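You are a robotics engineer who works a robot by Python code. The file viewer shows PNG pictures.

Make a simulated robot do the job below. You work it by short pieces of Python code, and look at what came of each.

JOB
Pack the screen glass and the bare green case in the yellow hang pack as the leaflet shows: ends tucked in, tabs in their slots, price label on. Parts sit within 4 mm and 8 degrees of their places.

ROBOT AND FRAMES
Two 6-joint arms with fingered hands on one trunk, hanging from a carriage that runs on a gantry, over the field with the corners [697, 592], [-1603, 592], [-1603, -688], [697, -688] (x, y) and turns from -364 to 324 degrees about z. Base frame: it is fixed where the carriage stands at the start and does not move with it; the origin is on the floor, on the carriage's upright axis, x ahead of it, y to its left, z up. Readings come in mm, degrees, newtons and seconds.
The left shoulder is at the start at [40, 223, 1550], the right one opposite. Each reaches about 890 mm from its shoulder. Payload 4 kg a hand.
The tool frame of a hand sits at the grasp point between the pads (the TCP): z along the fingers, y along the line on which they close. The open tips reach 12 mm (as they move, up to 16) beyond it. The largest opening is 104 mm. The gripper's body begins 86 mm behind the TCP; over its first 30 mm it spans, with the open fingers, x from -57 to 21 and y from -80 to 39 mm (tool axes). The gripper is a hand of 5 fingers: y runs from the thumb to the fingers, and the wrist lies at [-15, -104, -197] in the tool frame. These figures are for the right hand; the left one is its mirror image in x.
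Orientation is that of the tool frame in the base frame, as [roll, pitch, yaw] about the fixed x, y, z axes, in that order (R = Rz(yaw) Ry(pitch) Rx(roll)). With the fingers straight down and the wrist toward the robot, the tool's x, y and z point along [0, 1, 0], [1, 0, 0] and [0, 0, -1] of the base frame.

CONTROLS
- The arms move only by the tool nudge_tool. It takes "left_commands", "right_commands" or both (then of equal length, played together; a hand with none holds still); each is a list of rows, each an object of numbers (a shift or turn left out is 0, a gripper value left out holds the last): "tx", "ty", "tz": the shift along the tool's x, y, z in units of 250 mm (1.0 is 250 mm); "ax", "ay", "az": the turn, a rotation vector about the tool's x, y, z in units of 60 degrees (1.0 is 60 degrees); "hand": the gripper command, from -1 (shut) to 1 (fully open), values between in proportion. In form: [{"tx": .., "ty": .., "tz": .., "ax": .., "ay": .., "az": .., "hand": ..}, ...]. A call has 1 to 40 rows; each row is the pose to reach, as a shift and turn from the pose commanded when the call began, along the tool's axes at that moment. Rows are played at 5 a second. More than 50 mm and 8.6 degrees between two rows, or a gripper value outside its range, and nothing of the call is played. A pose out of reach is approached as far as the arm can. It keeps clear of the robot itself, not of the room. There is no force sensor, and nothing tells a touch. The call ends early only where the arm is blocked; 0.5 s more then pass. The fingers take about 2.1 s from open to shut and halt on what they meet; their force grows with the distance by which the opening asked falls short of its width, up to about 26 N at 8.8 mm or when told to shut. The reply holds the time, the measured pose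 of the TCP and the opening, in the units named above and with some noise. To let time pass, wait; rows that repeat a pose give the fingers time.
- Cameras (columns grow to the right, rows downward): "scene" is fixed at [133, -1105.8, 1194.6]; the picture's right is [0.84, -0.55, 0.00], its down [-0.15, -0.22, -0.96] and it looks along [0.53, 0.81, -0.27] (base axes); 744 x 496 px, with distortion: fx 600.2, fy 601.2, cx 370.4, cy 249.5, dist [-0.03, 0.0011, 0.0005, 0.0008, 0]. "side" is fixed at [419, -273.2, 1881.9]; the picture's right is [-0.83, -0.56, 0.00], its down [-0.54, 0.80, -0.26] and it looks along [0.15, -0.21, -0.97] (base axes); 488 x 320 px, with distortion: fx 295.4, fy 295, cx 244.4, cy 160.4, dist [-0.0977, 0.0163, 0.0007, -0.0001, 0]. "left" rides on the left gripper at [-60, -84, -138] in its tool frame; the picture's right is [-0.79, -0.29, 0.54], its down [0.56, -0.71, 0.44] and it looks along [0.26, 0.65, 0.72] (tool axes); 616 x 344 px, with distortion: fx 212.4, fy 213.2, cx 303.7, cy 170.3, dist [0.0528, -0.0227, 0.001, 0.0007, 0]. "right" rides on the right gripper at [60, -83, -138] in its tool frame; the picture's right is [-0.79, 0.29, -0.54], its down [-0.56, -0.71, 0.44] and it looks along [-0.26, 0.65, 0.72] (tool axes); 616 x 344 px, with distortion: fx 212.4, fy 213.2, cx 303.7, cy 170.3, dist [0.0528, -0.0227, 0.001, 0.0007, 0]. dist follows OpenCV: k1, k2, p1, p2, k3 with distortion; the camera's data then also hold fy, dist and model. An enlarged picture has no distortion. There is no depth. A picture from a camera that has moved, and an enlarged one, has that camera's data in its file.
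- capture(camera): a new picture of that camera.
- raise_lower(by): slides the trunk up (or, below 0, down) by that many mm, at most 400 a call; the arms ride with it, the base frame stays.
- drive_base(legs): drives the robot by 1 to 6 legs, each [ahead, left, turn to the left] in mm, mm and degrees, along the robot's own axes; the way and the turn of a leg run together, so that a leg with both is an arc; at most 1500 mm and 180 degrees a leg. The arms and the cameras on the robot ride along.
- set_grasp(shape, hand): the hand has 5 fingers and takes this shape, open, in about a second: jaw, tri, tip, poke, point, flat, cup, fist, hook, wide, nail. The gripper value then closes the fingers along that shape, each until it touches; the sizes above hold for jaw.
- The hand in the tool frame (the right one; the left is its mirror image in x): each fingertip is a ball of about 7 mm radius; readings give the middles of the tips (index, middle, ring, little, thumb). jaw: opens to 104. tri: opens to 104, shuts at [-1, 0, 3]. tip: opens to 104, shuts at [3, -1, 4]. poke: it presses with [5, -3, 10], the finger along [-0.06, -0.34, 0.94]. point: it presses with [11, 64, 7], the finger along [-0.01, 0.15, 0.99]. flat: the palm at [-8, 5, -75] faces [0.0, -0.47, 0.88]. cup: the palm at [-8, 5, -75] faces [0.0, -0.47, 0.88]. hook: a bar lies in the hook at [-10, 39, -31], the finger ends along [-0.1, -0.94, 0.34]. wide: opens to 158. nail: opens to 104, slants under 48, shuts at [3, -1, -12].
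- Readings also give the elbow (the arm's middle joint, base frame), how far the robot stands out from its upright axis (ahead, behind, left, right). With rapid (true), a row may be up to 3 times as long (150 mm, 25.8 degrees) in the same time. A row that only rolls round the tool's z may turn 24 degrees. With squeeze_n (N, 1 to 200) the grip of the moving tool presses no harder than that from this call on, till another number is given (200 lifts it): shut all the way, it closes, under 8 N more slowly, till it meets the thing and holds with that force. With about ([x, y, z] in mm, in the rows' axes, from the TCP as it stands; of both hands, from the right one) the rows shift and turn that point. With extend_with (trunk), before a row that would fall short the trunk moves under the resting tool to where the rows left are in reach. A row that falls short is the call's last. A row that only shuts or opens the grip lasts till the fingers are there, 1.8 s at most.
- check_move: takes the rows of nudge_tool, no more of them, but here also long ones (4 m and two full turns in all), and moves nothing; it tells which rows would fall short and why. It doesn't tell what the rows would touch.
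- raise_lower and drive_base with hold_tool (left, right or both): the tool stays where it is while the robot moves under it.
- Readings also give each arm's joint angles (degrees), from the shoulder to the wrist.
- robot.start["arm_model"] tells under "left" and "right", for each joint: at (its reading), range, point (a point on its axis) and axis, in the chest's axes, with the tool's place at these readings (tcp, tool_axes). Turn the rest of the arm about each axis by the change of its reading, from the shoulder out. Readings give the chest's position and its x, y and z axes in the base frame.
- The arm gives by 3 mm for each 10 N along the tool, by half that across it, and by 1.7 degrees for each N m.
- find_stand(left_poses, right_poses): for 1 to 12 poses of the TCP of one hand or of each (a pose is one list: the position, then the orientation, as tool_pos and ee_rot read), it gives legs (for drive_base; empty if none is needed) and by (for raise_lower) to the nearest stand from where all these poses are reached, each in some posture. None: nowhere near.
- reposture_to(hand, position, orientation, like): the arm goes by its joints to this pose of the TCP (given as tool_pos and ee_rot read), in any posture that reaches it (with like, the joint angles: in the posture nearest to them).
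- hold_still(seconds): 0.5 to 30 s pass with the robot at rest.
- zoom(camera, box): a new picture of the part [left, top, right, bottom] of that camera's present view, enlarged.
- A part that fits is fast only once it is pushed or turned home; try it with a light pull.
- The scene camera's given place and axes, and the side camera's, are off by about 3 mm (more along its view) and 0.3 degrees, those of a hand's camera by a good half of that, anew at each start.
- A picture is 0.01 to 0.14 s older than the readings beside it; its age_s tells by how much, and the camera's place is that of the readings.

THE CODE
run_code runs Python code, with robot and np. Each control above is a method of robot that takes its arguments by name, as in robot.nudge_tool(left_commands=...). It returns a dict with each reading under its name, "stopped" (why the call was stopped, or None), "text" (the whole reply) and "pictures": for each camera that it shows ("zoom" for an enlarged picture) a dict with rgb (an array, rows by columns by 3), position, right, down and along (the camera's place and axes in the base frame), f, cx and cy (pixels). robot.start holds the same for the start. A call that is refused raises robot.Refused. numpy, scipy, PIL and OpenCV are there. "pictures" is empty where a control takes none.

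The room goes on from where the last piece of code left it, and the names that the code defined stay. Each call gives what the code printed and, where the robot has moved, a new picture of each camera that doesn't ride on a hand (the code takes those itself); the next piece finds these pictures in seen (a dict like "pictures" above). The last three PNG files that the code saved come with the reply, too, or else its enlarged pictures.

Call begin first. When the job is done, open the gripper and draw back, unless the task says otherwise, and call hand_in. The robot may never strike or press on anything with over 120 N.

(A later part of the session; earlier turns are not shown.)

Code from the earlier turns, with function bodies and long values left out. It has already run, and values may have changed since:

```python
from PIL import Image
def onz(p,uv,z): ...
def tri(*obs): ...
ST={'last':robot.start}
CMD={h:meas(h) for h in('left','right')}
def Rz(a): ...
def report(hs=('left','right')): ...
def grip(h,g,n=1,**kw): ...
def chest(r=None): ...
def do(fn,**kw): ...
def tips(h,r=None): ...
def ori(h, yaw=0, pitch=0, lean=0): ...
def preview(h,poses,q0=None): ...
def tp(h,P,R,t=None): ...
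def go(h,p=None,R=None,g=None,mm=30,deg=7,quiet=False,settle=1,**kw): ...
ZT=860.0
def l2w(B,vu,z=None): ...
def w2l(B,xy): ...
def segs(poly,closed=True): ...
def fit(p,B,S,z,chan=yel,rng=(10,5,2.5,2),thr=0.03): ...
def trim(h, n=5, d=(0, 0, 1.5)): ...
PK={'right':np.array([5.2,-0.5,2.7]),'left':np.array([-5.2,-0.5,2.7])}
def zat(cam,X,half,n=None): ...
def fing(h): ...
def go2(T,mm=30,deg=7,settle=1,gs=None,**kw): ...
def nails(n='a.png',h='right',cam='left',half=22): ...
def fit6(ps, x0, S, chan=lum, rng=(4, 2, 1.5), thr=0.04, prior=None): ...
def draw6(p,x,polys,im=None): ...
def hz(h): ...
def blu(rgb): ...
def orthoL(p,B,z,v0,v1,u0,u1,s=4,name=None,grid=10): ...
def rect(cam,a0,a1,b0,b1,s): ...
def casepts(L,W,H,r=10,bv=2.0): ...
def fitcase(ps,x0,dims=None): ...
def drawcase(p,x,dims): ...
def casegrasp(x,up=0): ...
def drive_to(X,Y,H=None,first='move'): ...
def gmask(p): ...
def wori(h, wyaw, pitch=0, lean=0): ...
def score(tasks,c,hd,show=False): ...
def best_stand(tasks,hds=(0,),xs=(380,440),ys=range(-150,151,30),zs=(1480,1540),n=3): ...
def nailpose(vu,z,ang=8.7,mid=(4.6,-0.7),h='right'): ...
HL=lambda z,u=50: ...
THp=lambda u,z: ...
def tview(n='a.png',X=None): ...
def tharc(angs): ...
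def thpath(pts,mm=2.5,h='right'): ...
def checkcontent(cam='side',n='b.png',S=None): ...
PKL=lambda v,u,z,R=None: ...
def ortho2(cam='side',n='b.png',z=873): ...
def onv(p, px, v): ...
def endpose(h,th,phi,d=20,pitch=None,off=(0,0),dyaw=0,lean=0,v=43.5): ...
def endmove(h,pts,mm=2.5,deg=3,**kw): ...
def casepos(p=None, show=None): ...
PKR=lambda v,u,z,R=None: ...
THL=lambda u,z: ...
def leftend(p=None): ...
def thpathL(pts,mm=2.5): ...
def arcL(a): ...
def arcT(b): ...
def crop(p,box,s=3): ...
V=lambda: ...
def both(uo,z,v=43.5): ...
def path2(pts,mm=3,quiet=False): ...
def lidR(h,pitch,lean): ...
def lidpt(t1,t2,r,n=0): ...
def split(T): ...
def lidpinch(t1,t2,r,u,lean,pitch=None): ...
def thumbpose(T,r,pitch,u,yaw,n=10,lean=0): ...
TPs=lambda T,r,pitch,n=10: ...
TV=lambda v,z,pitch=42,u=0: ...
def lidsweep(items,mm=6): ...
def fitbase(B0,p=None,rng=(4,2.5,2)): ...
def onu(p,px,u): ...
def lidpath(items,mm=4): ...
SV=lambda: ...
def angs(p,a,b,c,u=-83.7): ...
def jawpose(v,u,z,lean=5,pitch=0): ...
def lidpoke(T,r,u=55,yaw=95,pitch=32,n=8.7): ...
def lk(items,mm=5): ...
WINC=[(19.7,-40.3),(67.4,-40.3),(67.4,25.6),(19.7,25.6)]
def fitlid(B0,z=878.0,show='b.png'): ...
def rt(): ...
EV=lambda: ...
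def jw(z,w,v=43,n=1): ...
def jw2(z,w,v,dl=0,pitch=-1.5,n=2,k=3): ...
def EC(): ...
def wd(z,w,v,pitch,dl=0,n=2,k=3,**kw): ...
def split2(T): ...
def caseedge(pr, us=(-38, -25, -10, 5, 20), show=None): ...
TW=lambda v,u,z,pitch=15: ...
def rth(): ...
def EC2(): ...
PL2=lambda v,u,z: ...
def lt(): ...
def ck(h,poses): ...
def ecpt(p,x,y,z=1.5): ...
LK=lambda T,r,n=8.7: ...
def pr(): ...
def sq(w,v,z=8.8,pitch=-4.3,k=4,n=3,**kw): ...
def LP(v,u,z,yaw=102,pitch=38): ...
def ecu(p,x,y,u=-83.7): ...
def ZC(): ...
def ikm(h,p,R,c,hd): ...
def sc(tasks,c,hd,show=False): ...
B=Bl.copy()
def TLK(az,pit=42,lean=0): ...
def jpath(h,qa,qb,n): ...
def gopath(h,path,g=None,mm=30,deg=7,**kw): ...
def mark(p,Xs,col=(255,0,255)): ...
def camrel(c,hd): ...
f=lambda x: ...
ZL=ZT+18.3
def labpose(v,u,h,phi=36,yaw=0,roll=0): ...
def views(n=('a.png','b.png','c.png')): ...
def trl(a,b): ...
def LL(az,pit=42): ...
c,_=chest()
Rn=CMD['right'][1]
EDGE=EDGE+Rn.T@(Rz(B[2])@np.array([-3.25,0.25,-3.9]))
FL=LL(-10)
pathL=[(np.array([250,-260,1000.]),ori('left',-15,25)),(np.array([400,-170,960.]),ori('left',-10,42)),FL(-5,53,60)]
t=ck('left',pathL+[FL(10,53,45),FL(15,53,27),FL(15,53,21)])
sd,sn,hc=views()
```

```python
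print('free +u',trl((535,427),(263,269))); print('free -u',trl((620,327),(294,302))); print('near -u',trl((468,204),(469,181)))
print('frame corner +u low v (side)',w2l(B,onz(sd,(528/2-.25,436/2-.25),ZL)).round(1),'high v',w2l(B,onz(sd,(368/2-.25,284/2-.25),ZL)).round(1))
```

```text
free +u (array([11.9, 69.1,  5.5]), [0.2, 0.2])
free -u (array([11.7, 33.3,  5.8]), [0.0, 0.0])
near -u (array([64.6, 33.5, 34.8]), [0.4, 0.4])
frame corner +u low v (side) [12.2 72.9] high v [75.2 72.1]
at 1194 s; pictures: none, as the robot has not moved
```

```python
go('right',CMD['right'][0]+Rz(B[2])@np.array([1.1,1.8,-2.5]),quiet=True,mm=2,settle=1)
go('right',CMD['right'][0]+[0,0,-2.8],quiet=True,mm=1.5,settle=2); report(['right'])
sd,sn,hc=views()
```

```text
right pos [ 522.2 -156.7  903.5] rpy [-124.3    0.1   84.2] err [-0.29  0.56  0.25] [-0.13 -0.29 -0.37] w 0.1 q [ 14.  -8.   0.  67.  11. -84.  82.]
at 1196 s; pictures: scene, side, a.png, b.png, c.png
```

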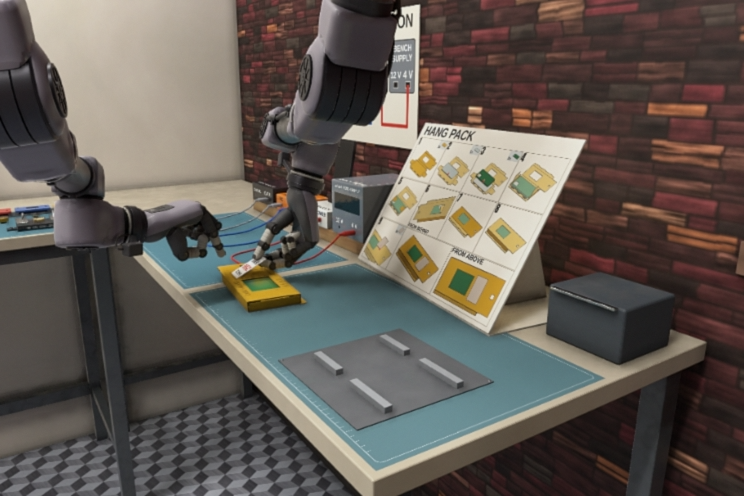

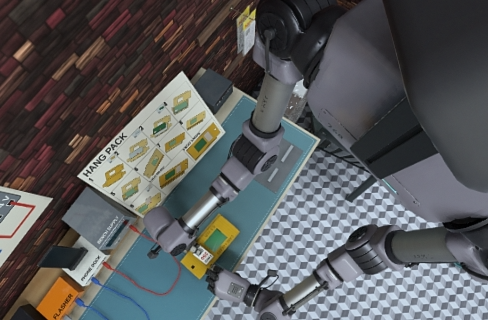

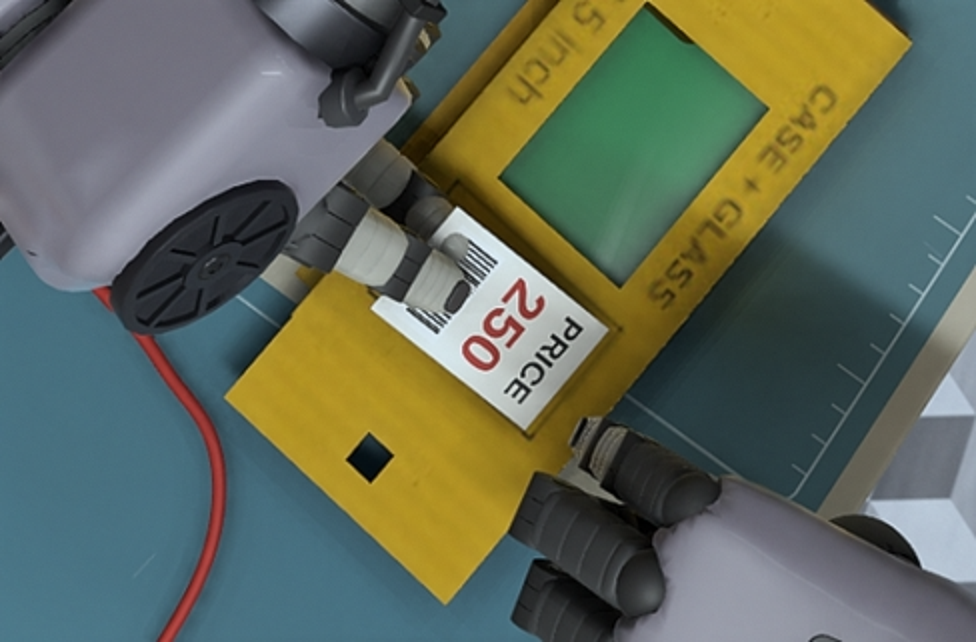

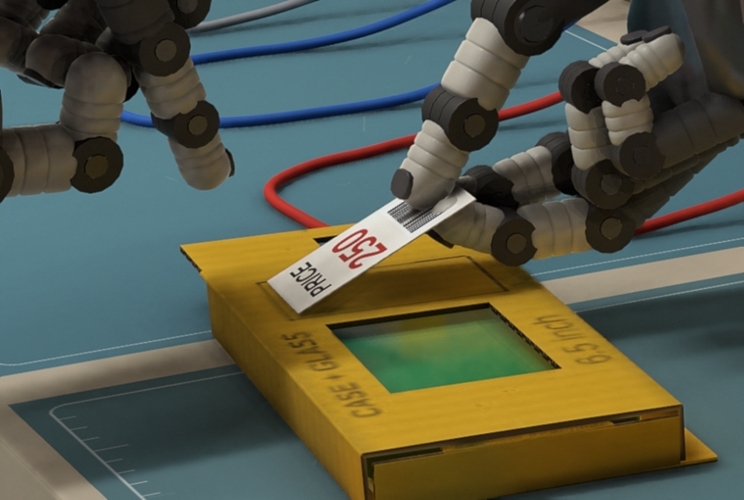

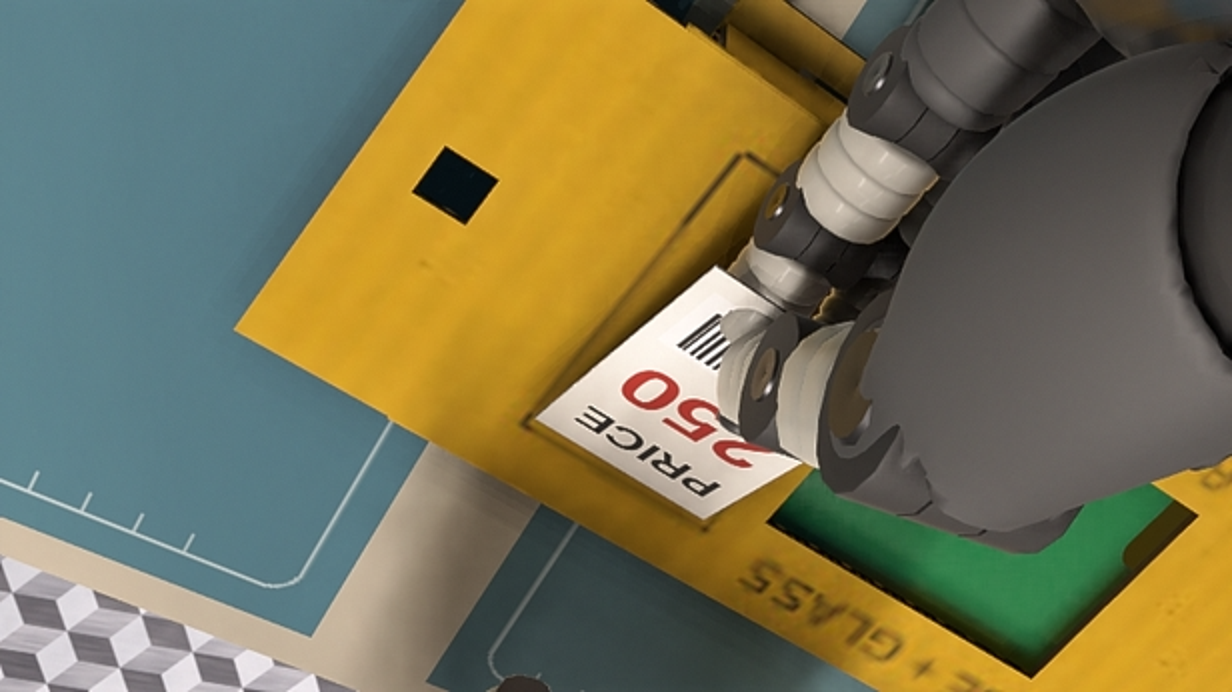

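```python
go('left',*FL(10,52,45),quiet=True,mm=8); go('left',*FL(16.5,52,33),quiet=True,mm=4,settle=2); lt()
sd,sn,hc=views()
Image.fromarray(mark(sn,[tips('left')[0]])).save('b.png')
```

```text
left [16.37 51.41] 32.8 [-4.7 -0.2  3.3] [-0.74 -1.19  0.06]
at 1198 s; pictures: scene, side, a.png, c.png, b.png
```

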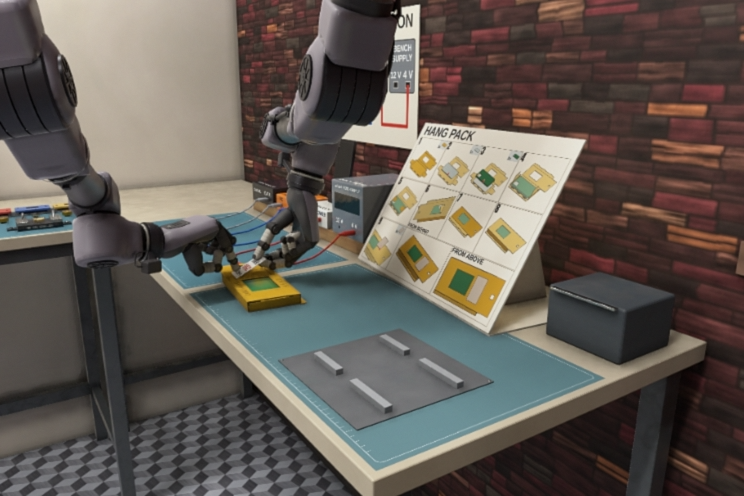

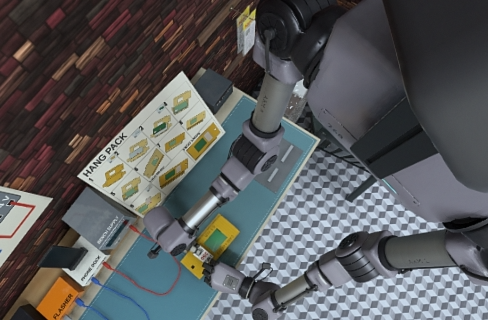

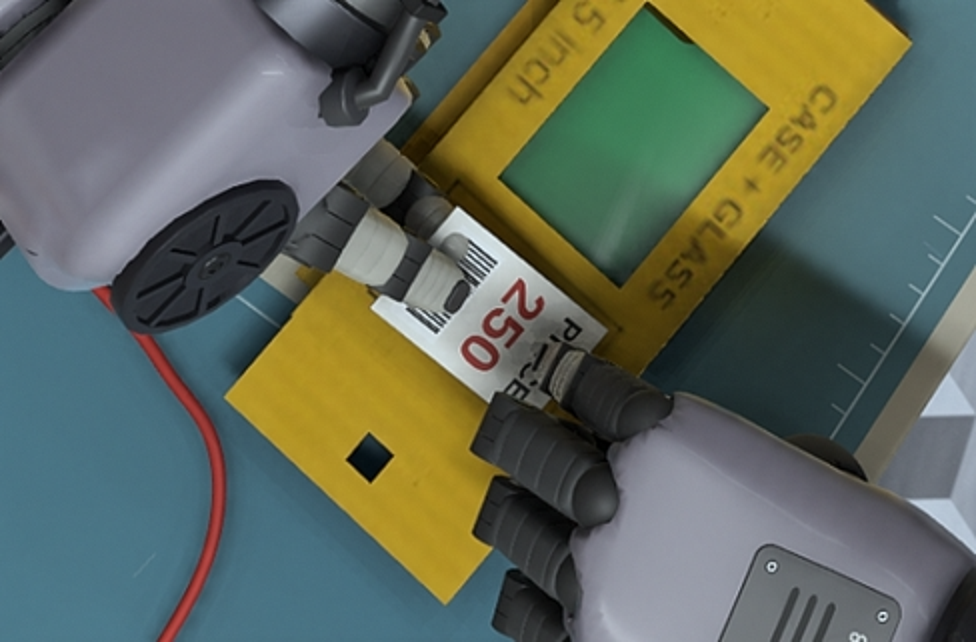

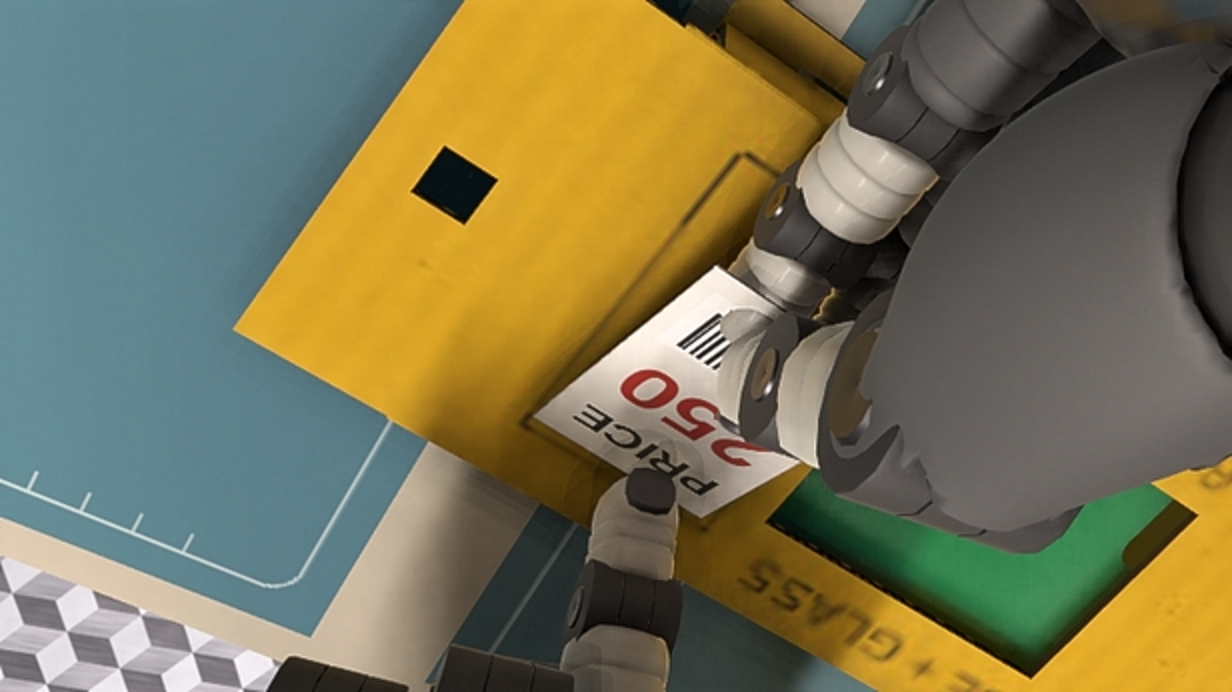

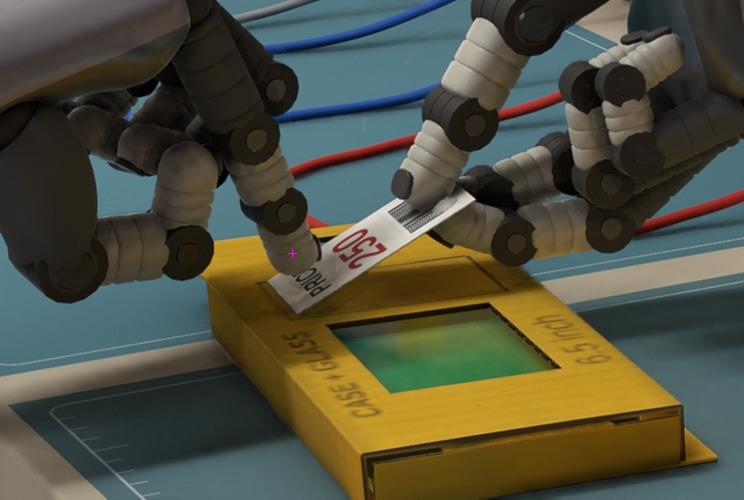

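```python
go('left',*FL(16.5,52.5,29),quiet=True,mm=2,settle=1); lt()
go('left',*FL(16.5,52.5,26.8),quiet=True,mm=1.1,settle=2); lt()
sd,sn,hc=views()
sz=zat('scene',l2w(B,(30,53),ZL+8),20); Image.fromarray(sz['rgb'][125:375,186:558]).resize((1116,750),Image.BICUBIC).save('b.png')
```

```text
left [17.03 51.89] 29.3 [-4.7 -0.2  3.3] [-0.1  -1.29  0.56]
left [15.5  52.92] 26.7 [-4.7 -0.2  3.3] [-1.5  -0.09  0.16]
at 1200 s; pictures: scene, side, a.png, c.png, b.png
```

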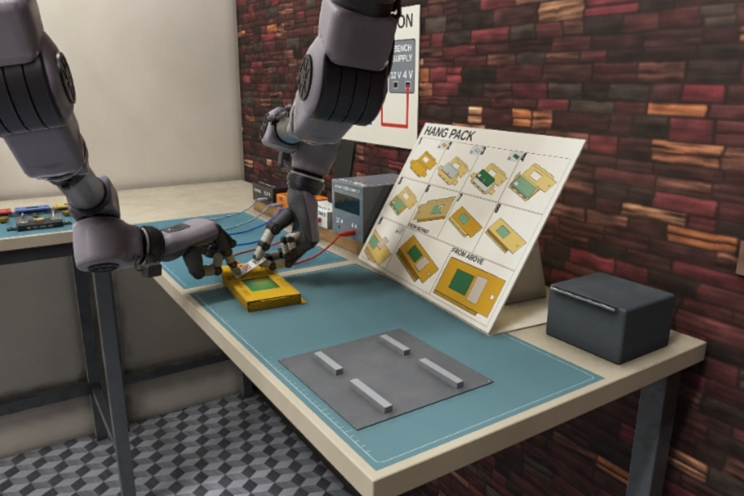

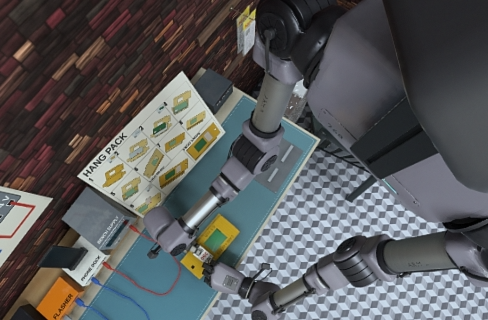

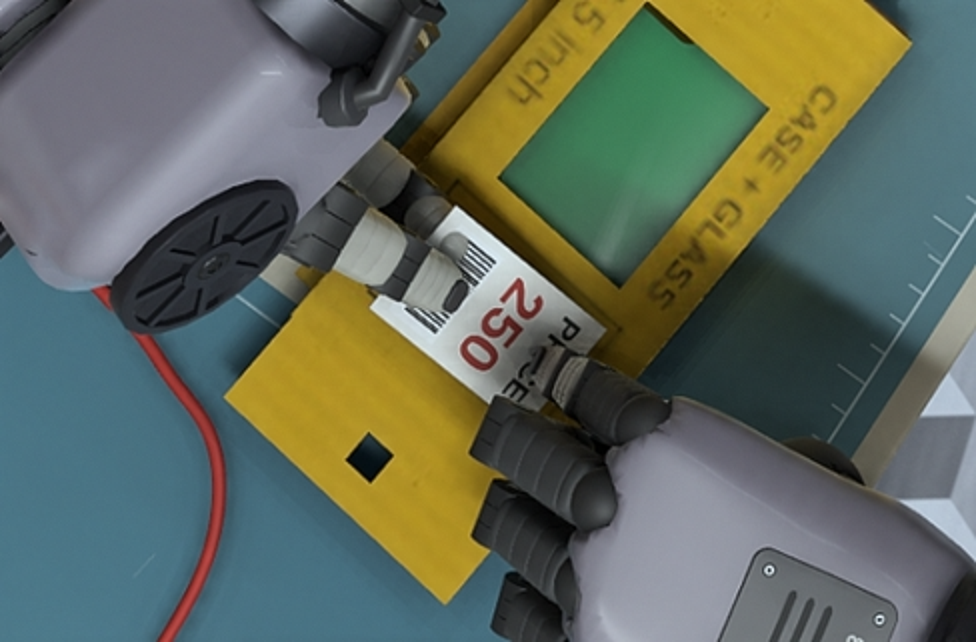

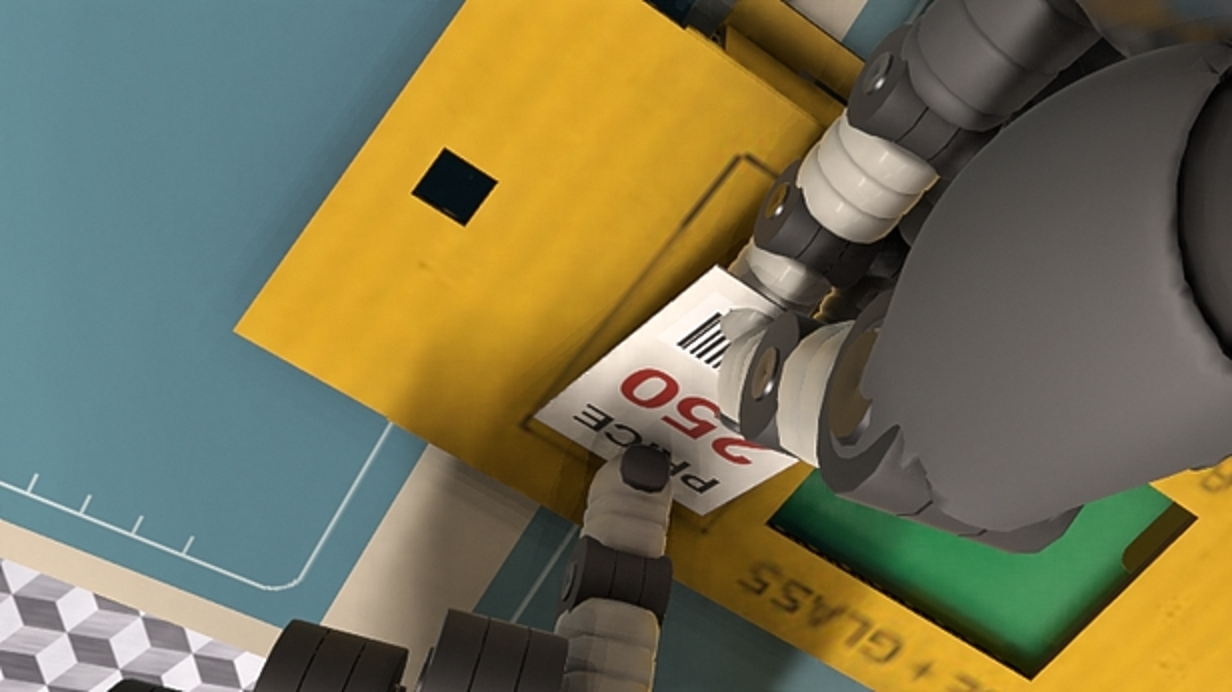

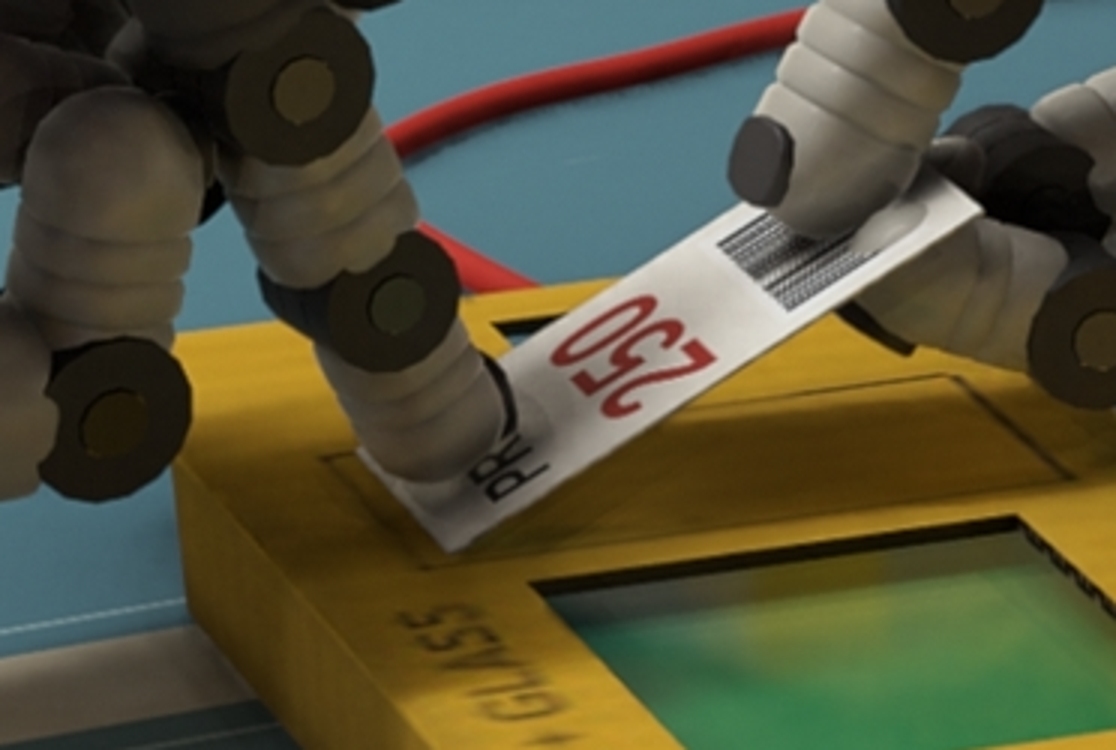

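```python
def both(d,**kw): 
    d=Rz(B[2])@np.array(d,float); go2({h:(CMD[h][0]+d,CMD[h][1]) for h in ('left','right')},quiet=True,**kw)
both([0,0,2],mm=1); both([-1.8,0,0],mm=1); both([0,0,-2],mm=1,settle=3)
sd,sn,hc=views()
sz=zat('scene',l2w(B,(30,53),ZL+8),20); Image.fromarray(sz['rgb'][125:375,186:558]).resize((1116,750),Image.BICUBIC).save('b.png'); lt(); report(['right'])
```

```text
left [13.91 52.47] 25.9 [-5.3 -0.7  3.2] [-1.01  0.12 -0.44]
right pos [ 520.1 -155.9  904.1] rpy [-124.3    0.1   84.3] err [-0.6   1.16  0.85] [-0.13 -0.29 -0.27] w 0.1 q [ 14.  -8.   0.  67.  11. -83.  82.]
at 1203 s; pictures: scene, side, a.png, c.png, b.png
```

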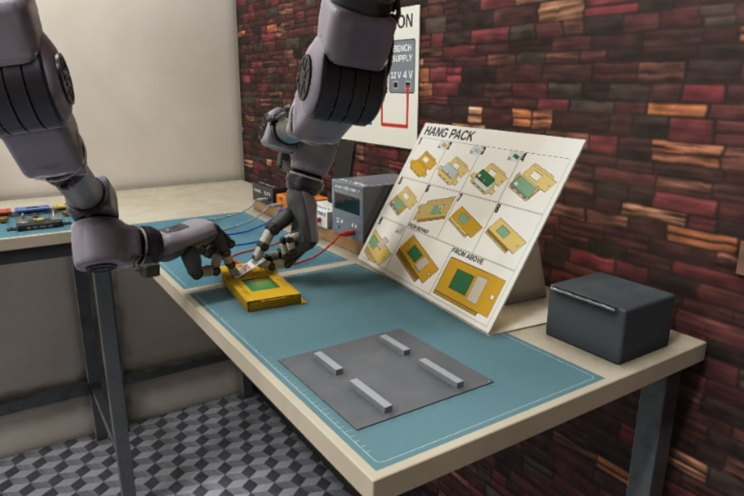

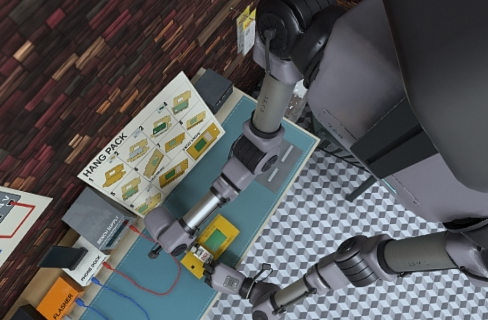

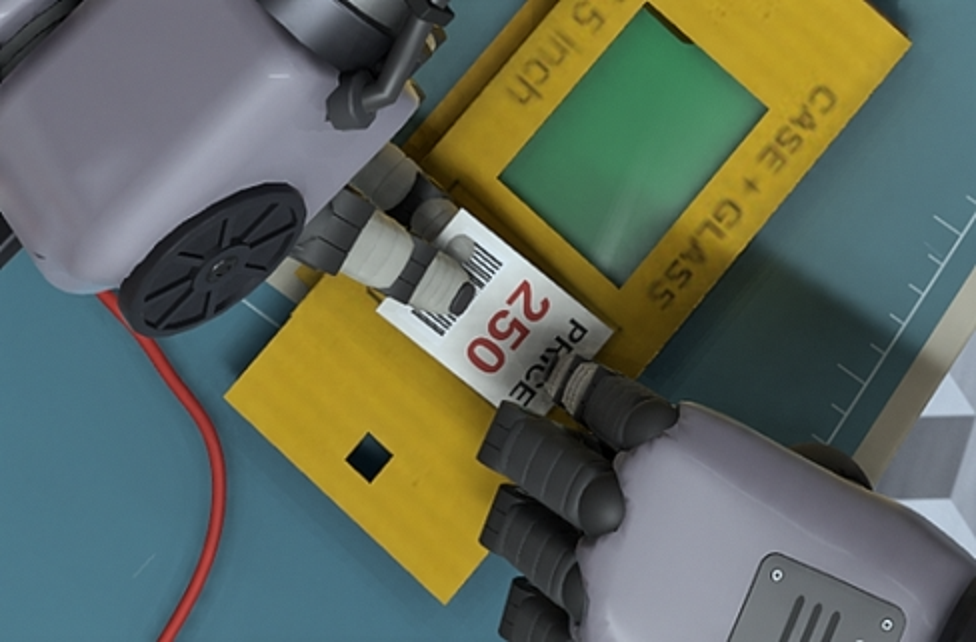

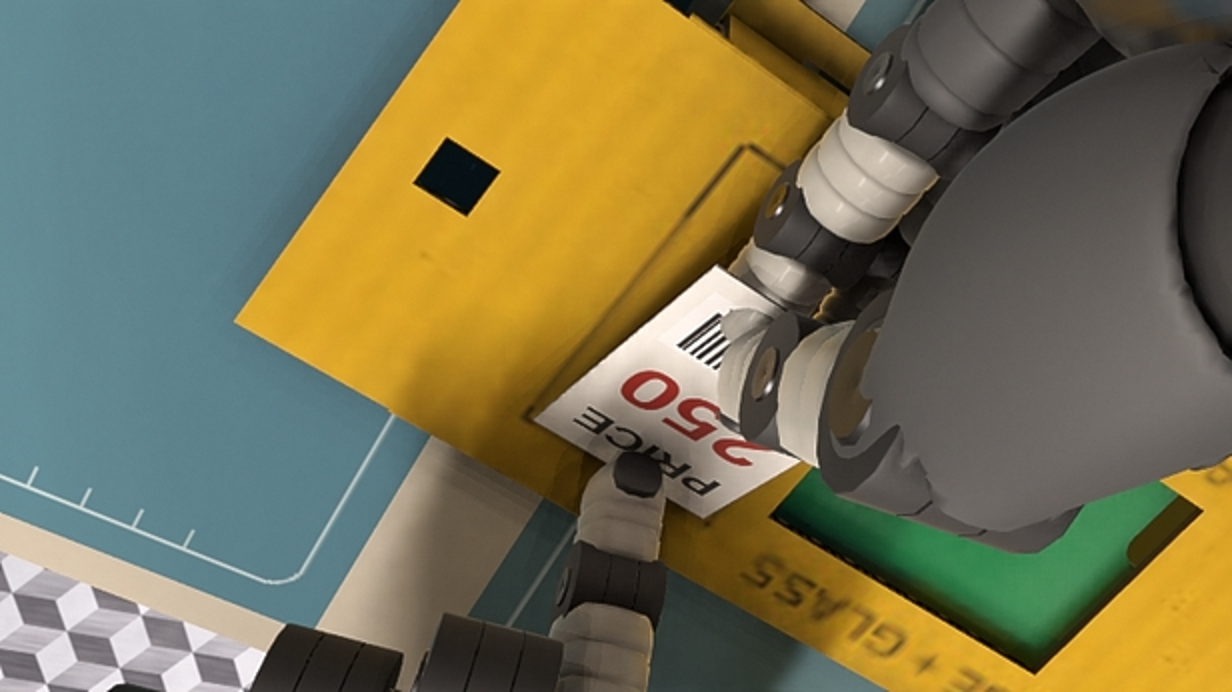

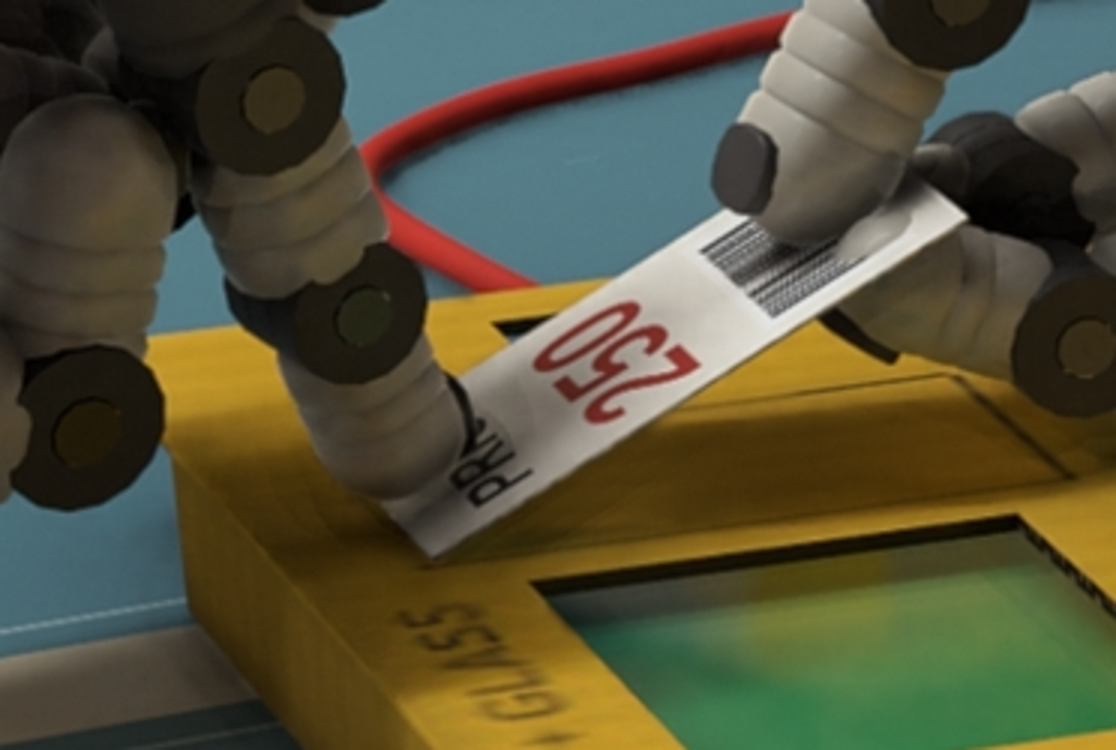

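```python
go('left',CMD['left'][0]+Rz(B[2])@np.array([2,0,0.6]),quiet=True,mm=1); lt()
grip('right',-0.86,n=3,quiet=True); print(np.array(ST['last']['right_fingertips'])[[0,1,4]])
def SZ(n='b.png'):
    sz=zat('scene',l2w(B,(40,53),ZL+8),20); Image.fromarray(sz['rgb'][125:375,186:558]).resize((1116,750),Image.BICUBIC).save(n); return sz
sd,sn,hc=views(); SZ()
```

```text
left [16.62 54.01] 27.8 [-4.8  1.2  3.9] [-1.9   0.74  0.16]
[[  5.6   9.7   4. ]
 [ -9.9   9.5   4.3]
 [ -0.5 -10.1   1.4]]
at 1206 s; pictures: scene, side, a.png, c.png, b.png
```

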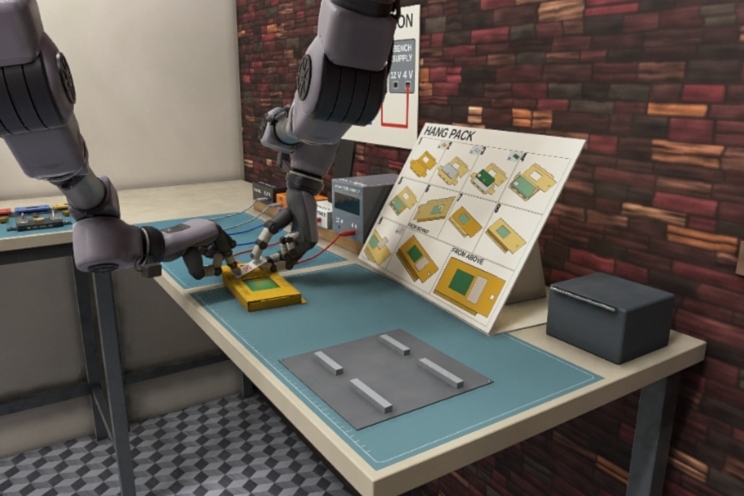

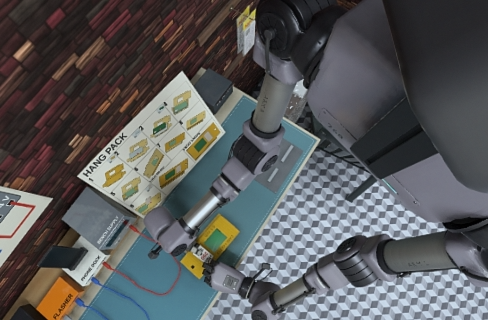

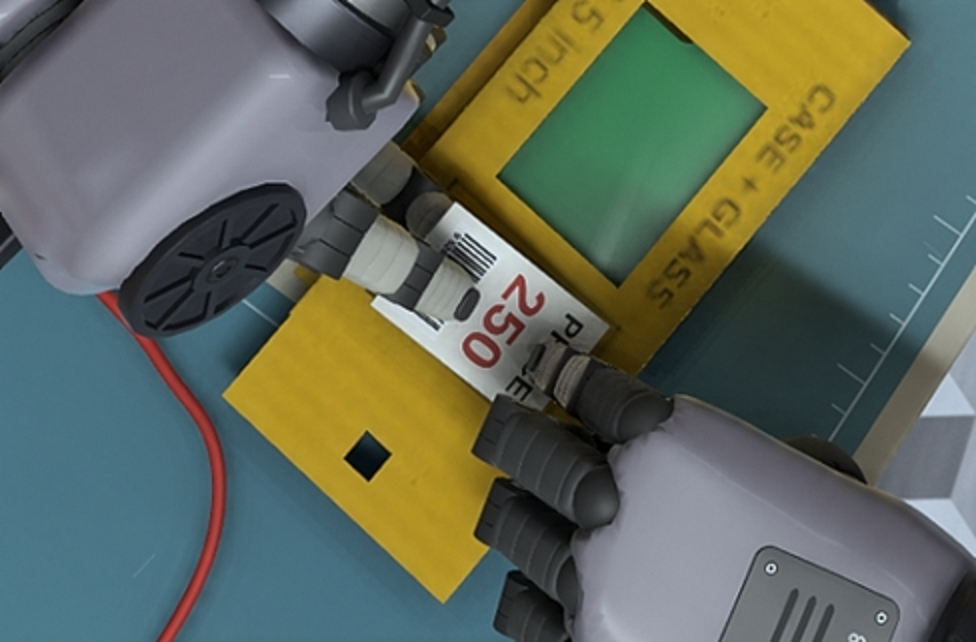

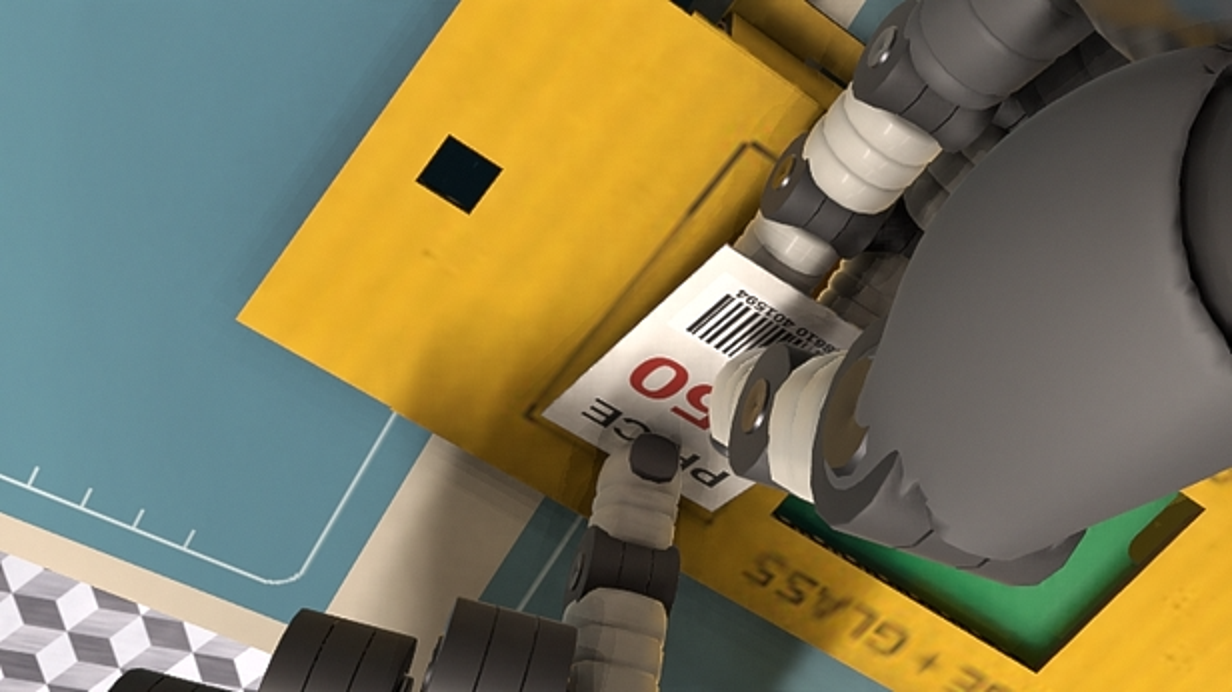

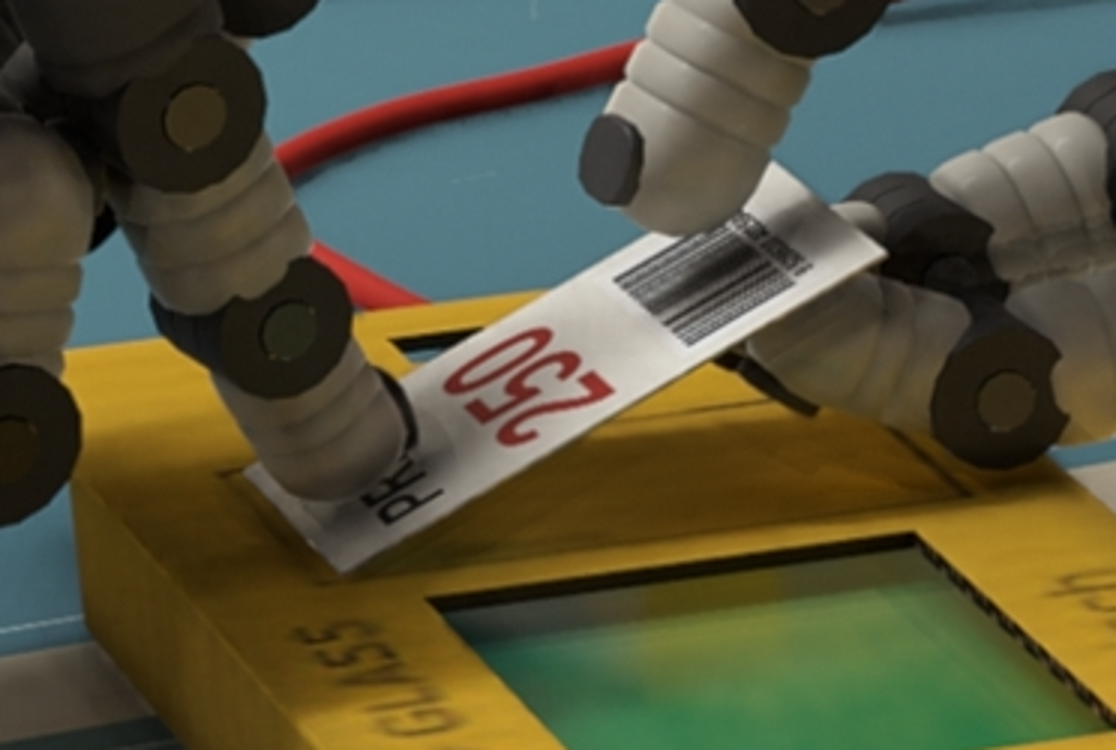

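```python
dv=Rz(B[2])@np.array([1,0,0.])
go2({'right':(CMD['right'][0]+dv*9+[0,0,-1.5],CMD['right'][1]),'left':(CMD['left'][0]+[0,0,-0.7],CMD['left'][1])},mm=1.5,quiet=True)
SZ('a.png')
go2({'right':(CMD['right'][0]+dv*12+[0,0,-1.5],CMD['right'][1]),'left':(CMD['left'][0]+[0,0,-1.0],CMD['left'][1])},mm=1.5,quiet=True,settle=2)
sd,sn,hc=views(('x.png','y.png','c.png')); SZ('b.png'); Image.open('c.png').save('c.png'); Image.open('a.png').save('a.png'); lt()
```

```text
left [15.52 53.21] 26.0 [-4.7  0.1  2.9] [-1.6   0.24  0.06]
at 1210 s; pictures: scene, side, b.png, c.png, a.png
```

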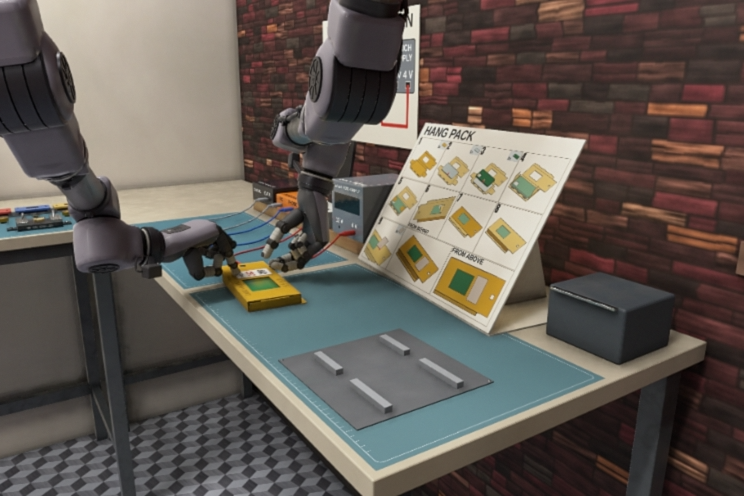

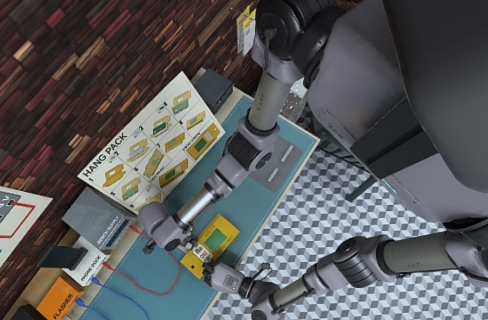

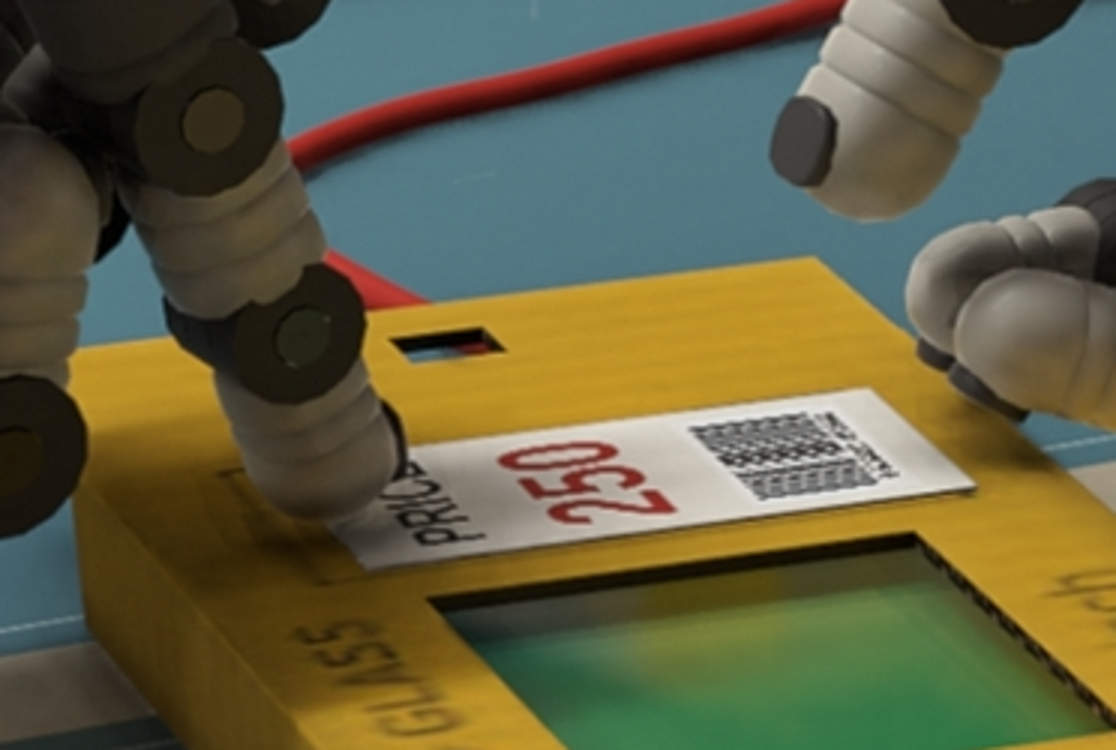

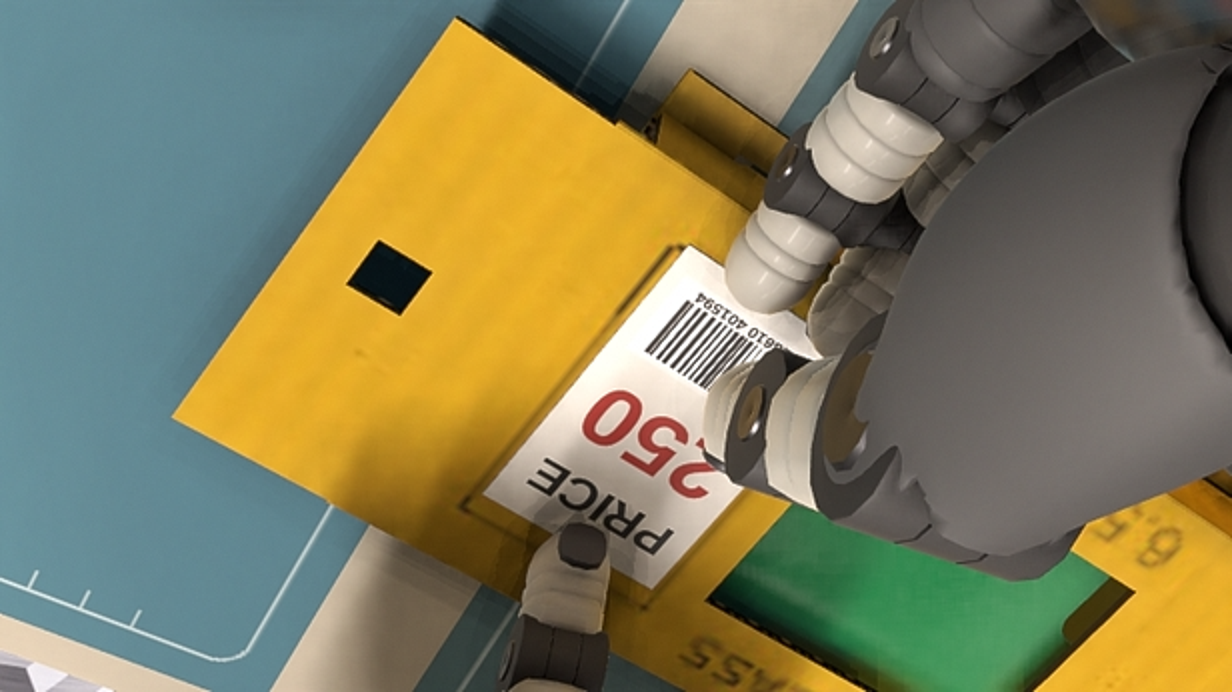

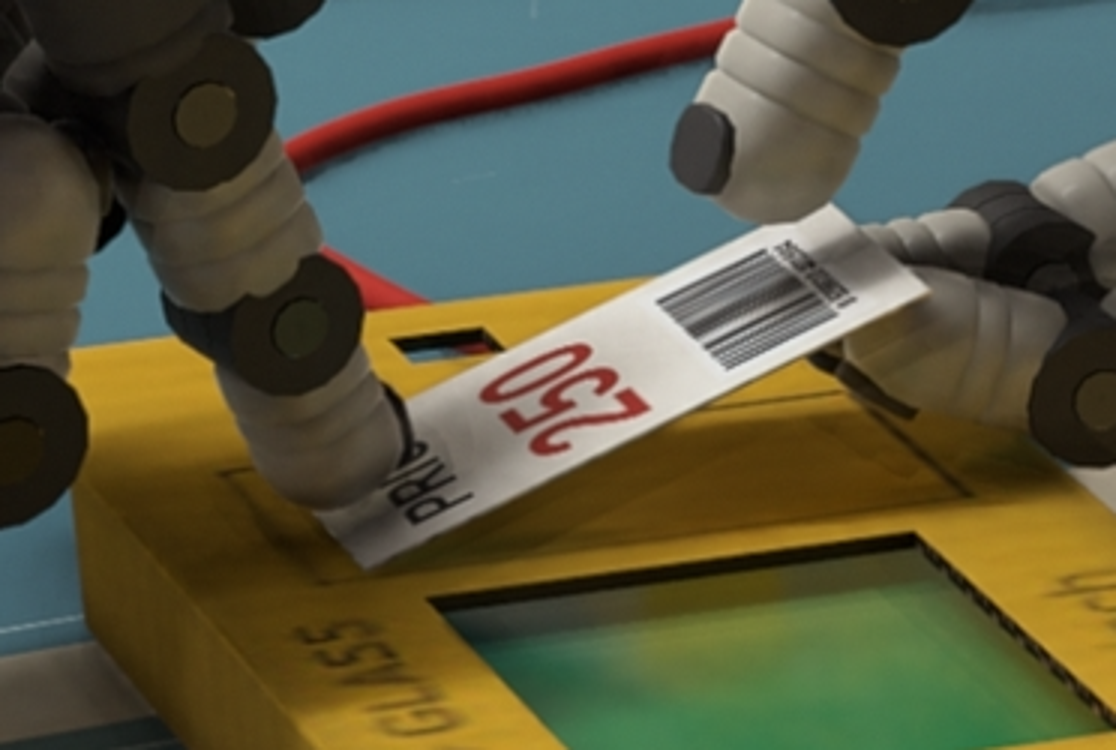

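```python
go('left',CMD['left'][0]+[0,0,6],quiet=True,mm=2)
go('right',CMD['right'][0]+dv*12+[0,0,8],quiet=True,mm=5)
go2({'right':labpose(75,53,45,26),'left':FL(-25,53,55)},quiet=True,mm=15)
def labmeas(name='a.png'):
    sd=zat('side',l2w(B,(43,53),ZL),45)
    LABP=[(13.5,35),(73.5,35),(73.5,71),(13.5,71)]
    b=fit(sd,B,segs(LABP),ZL+0.6,chan=lambda r:r[...,2].astype(float)/255,rng=(5,2.5,1.5))
    w=fit(sd,B,segs(WINC)+[((-1,110),(-1,-60))],ZL,rng=(3,1.5))
    print('label centre in lid frame',w2l(w,l2w(b,(43.5,53))).round(2),'angle',round(b[2]-w[2],2))
    orthoL(sd,w,ZL,-5,95,-20,110,s=7,name=name); return b,w
b_,w_=labmeas(); SZ('b.png')
```

```text
fit [ 456.32 -203.44   -6.81] n 72 of 72 med 0.1
fit [ 453.72 -204.12   -6.42] n 152 of 153 med 0.21
label centre in lid frame [46.37 53.66] angle -0.39
at 1214 s; pictures: scene, side, a.png, b.png
```

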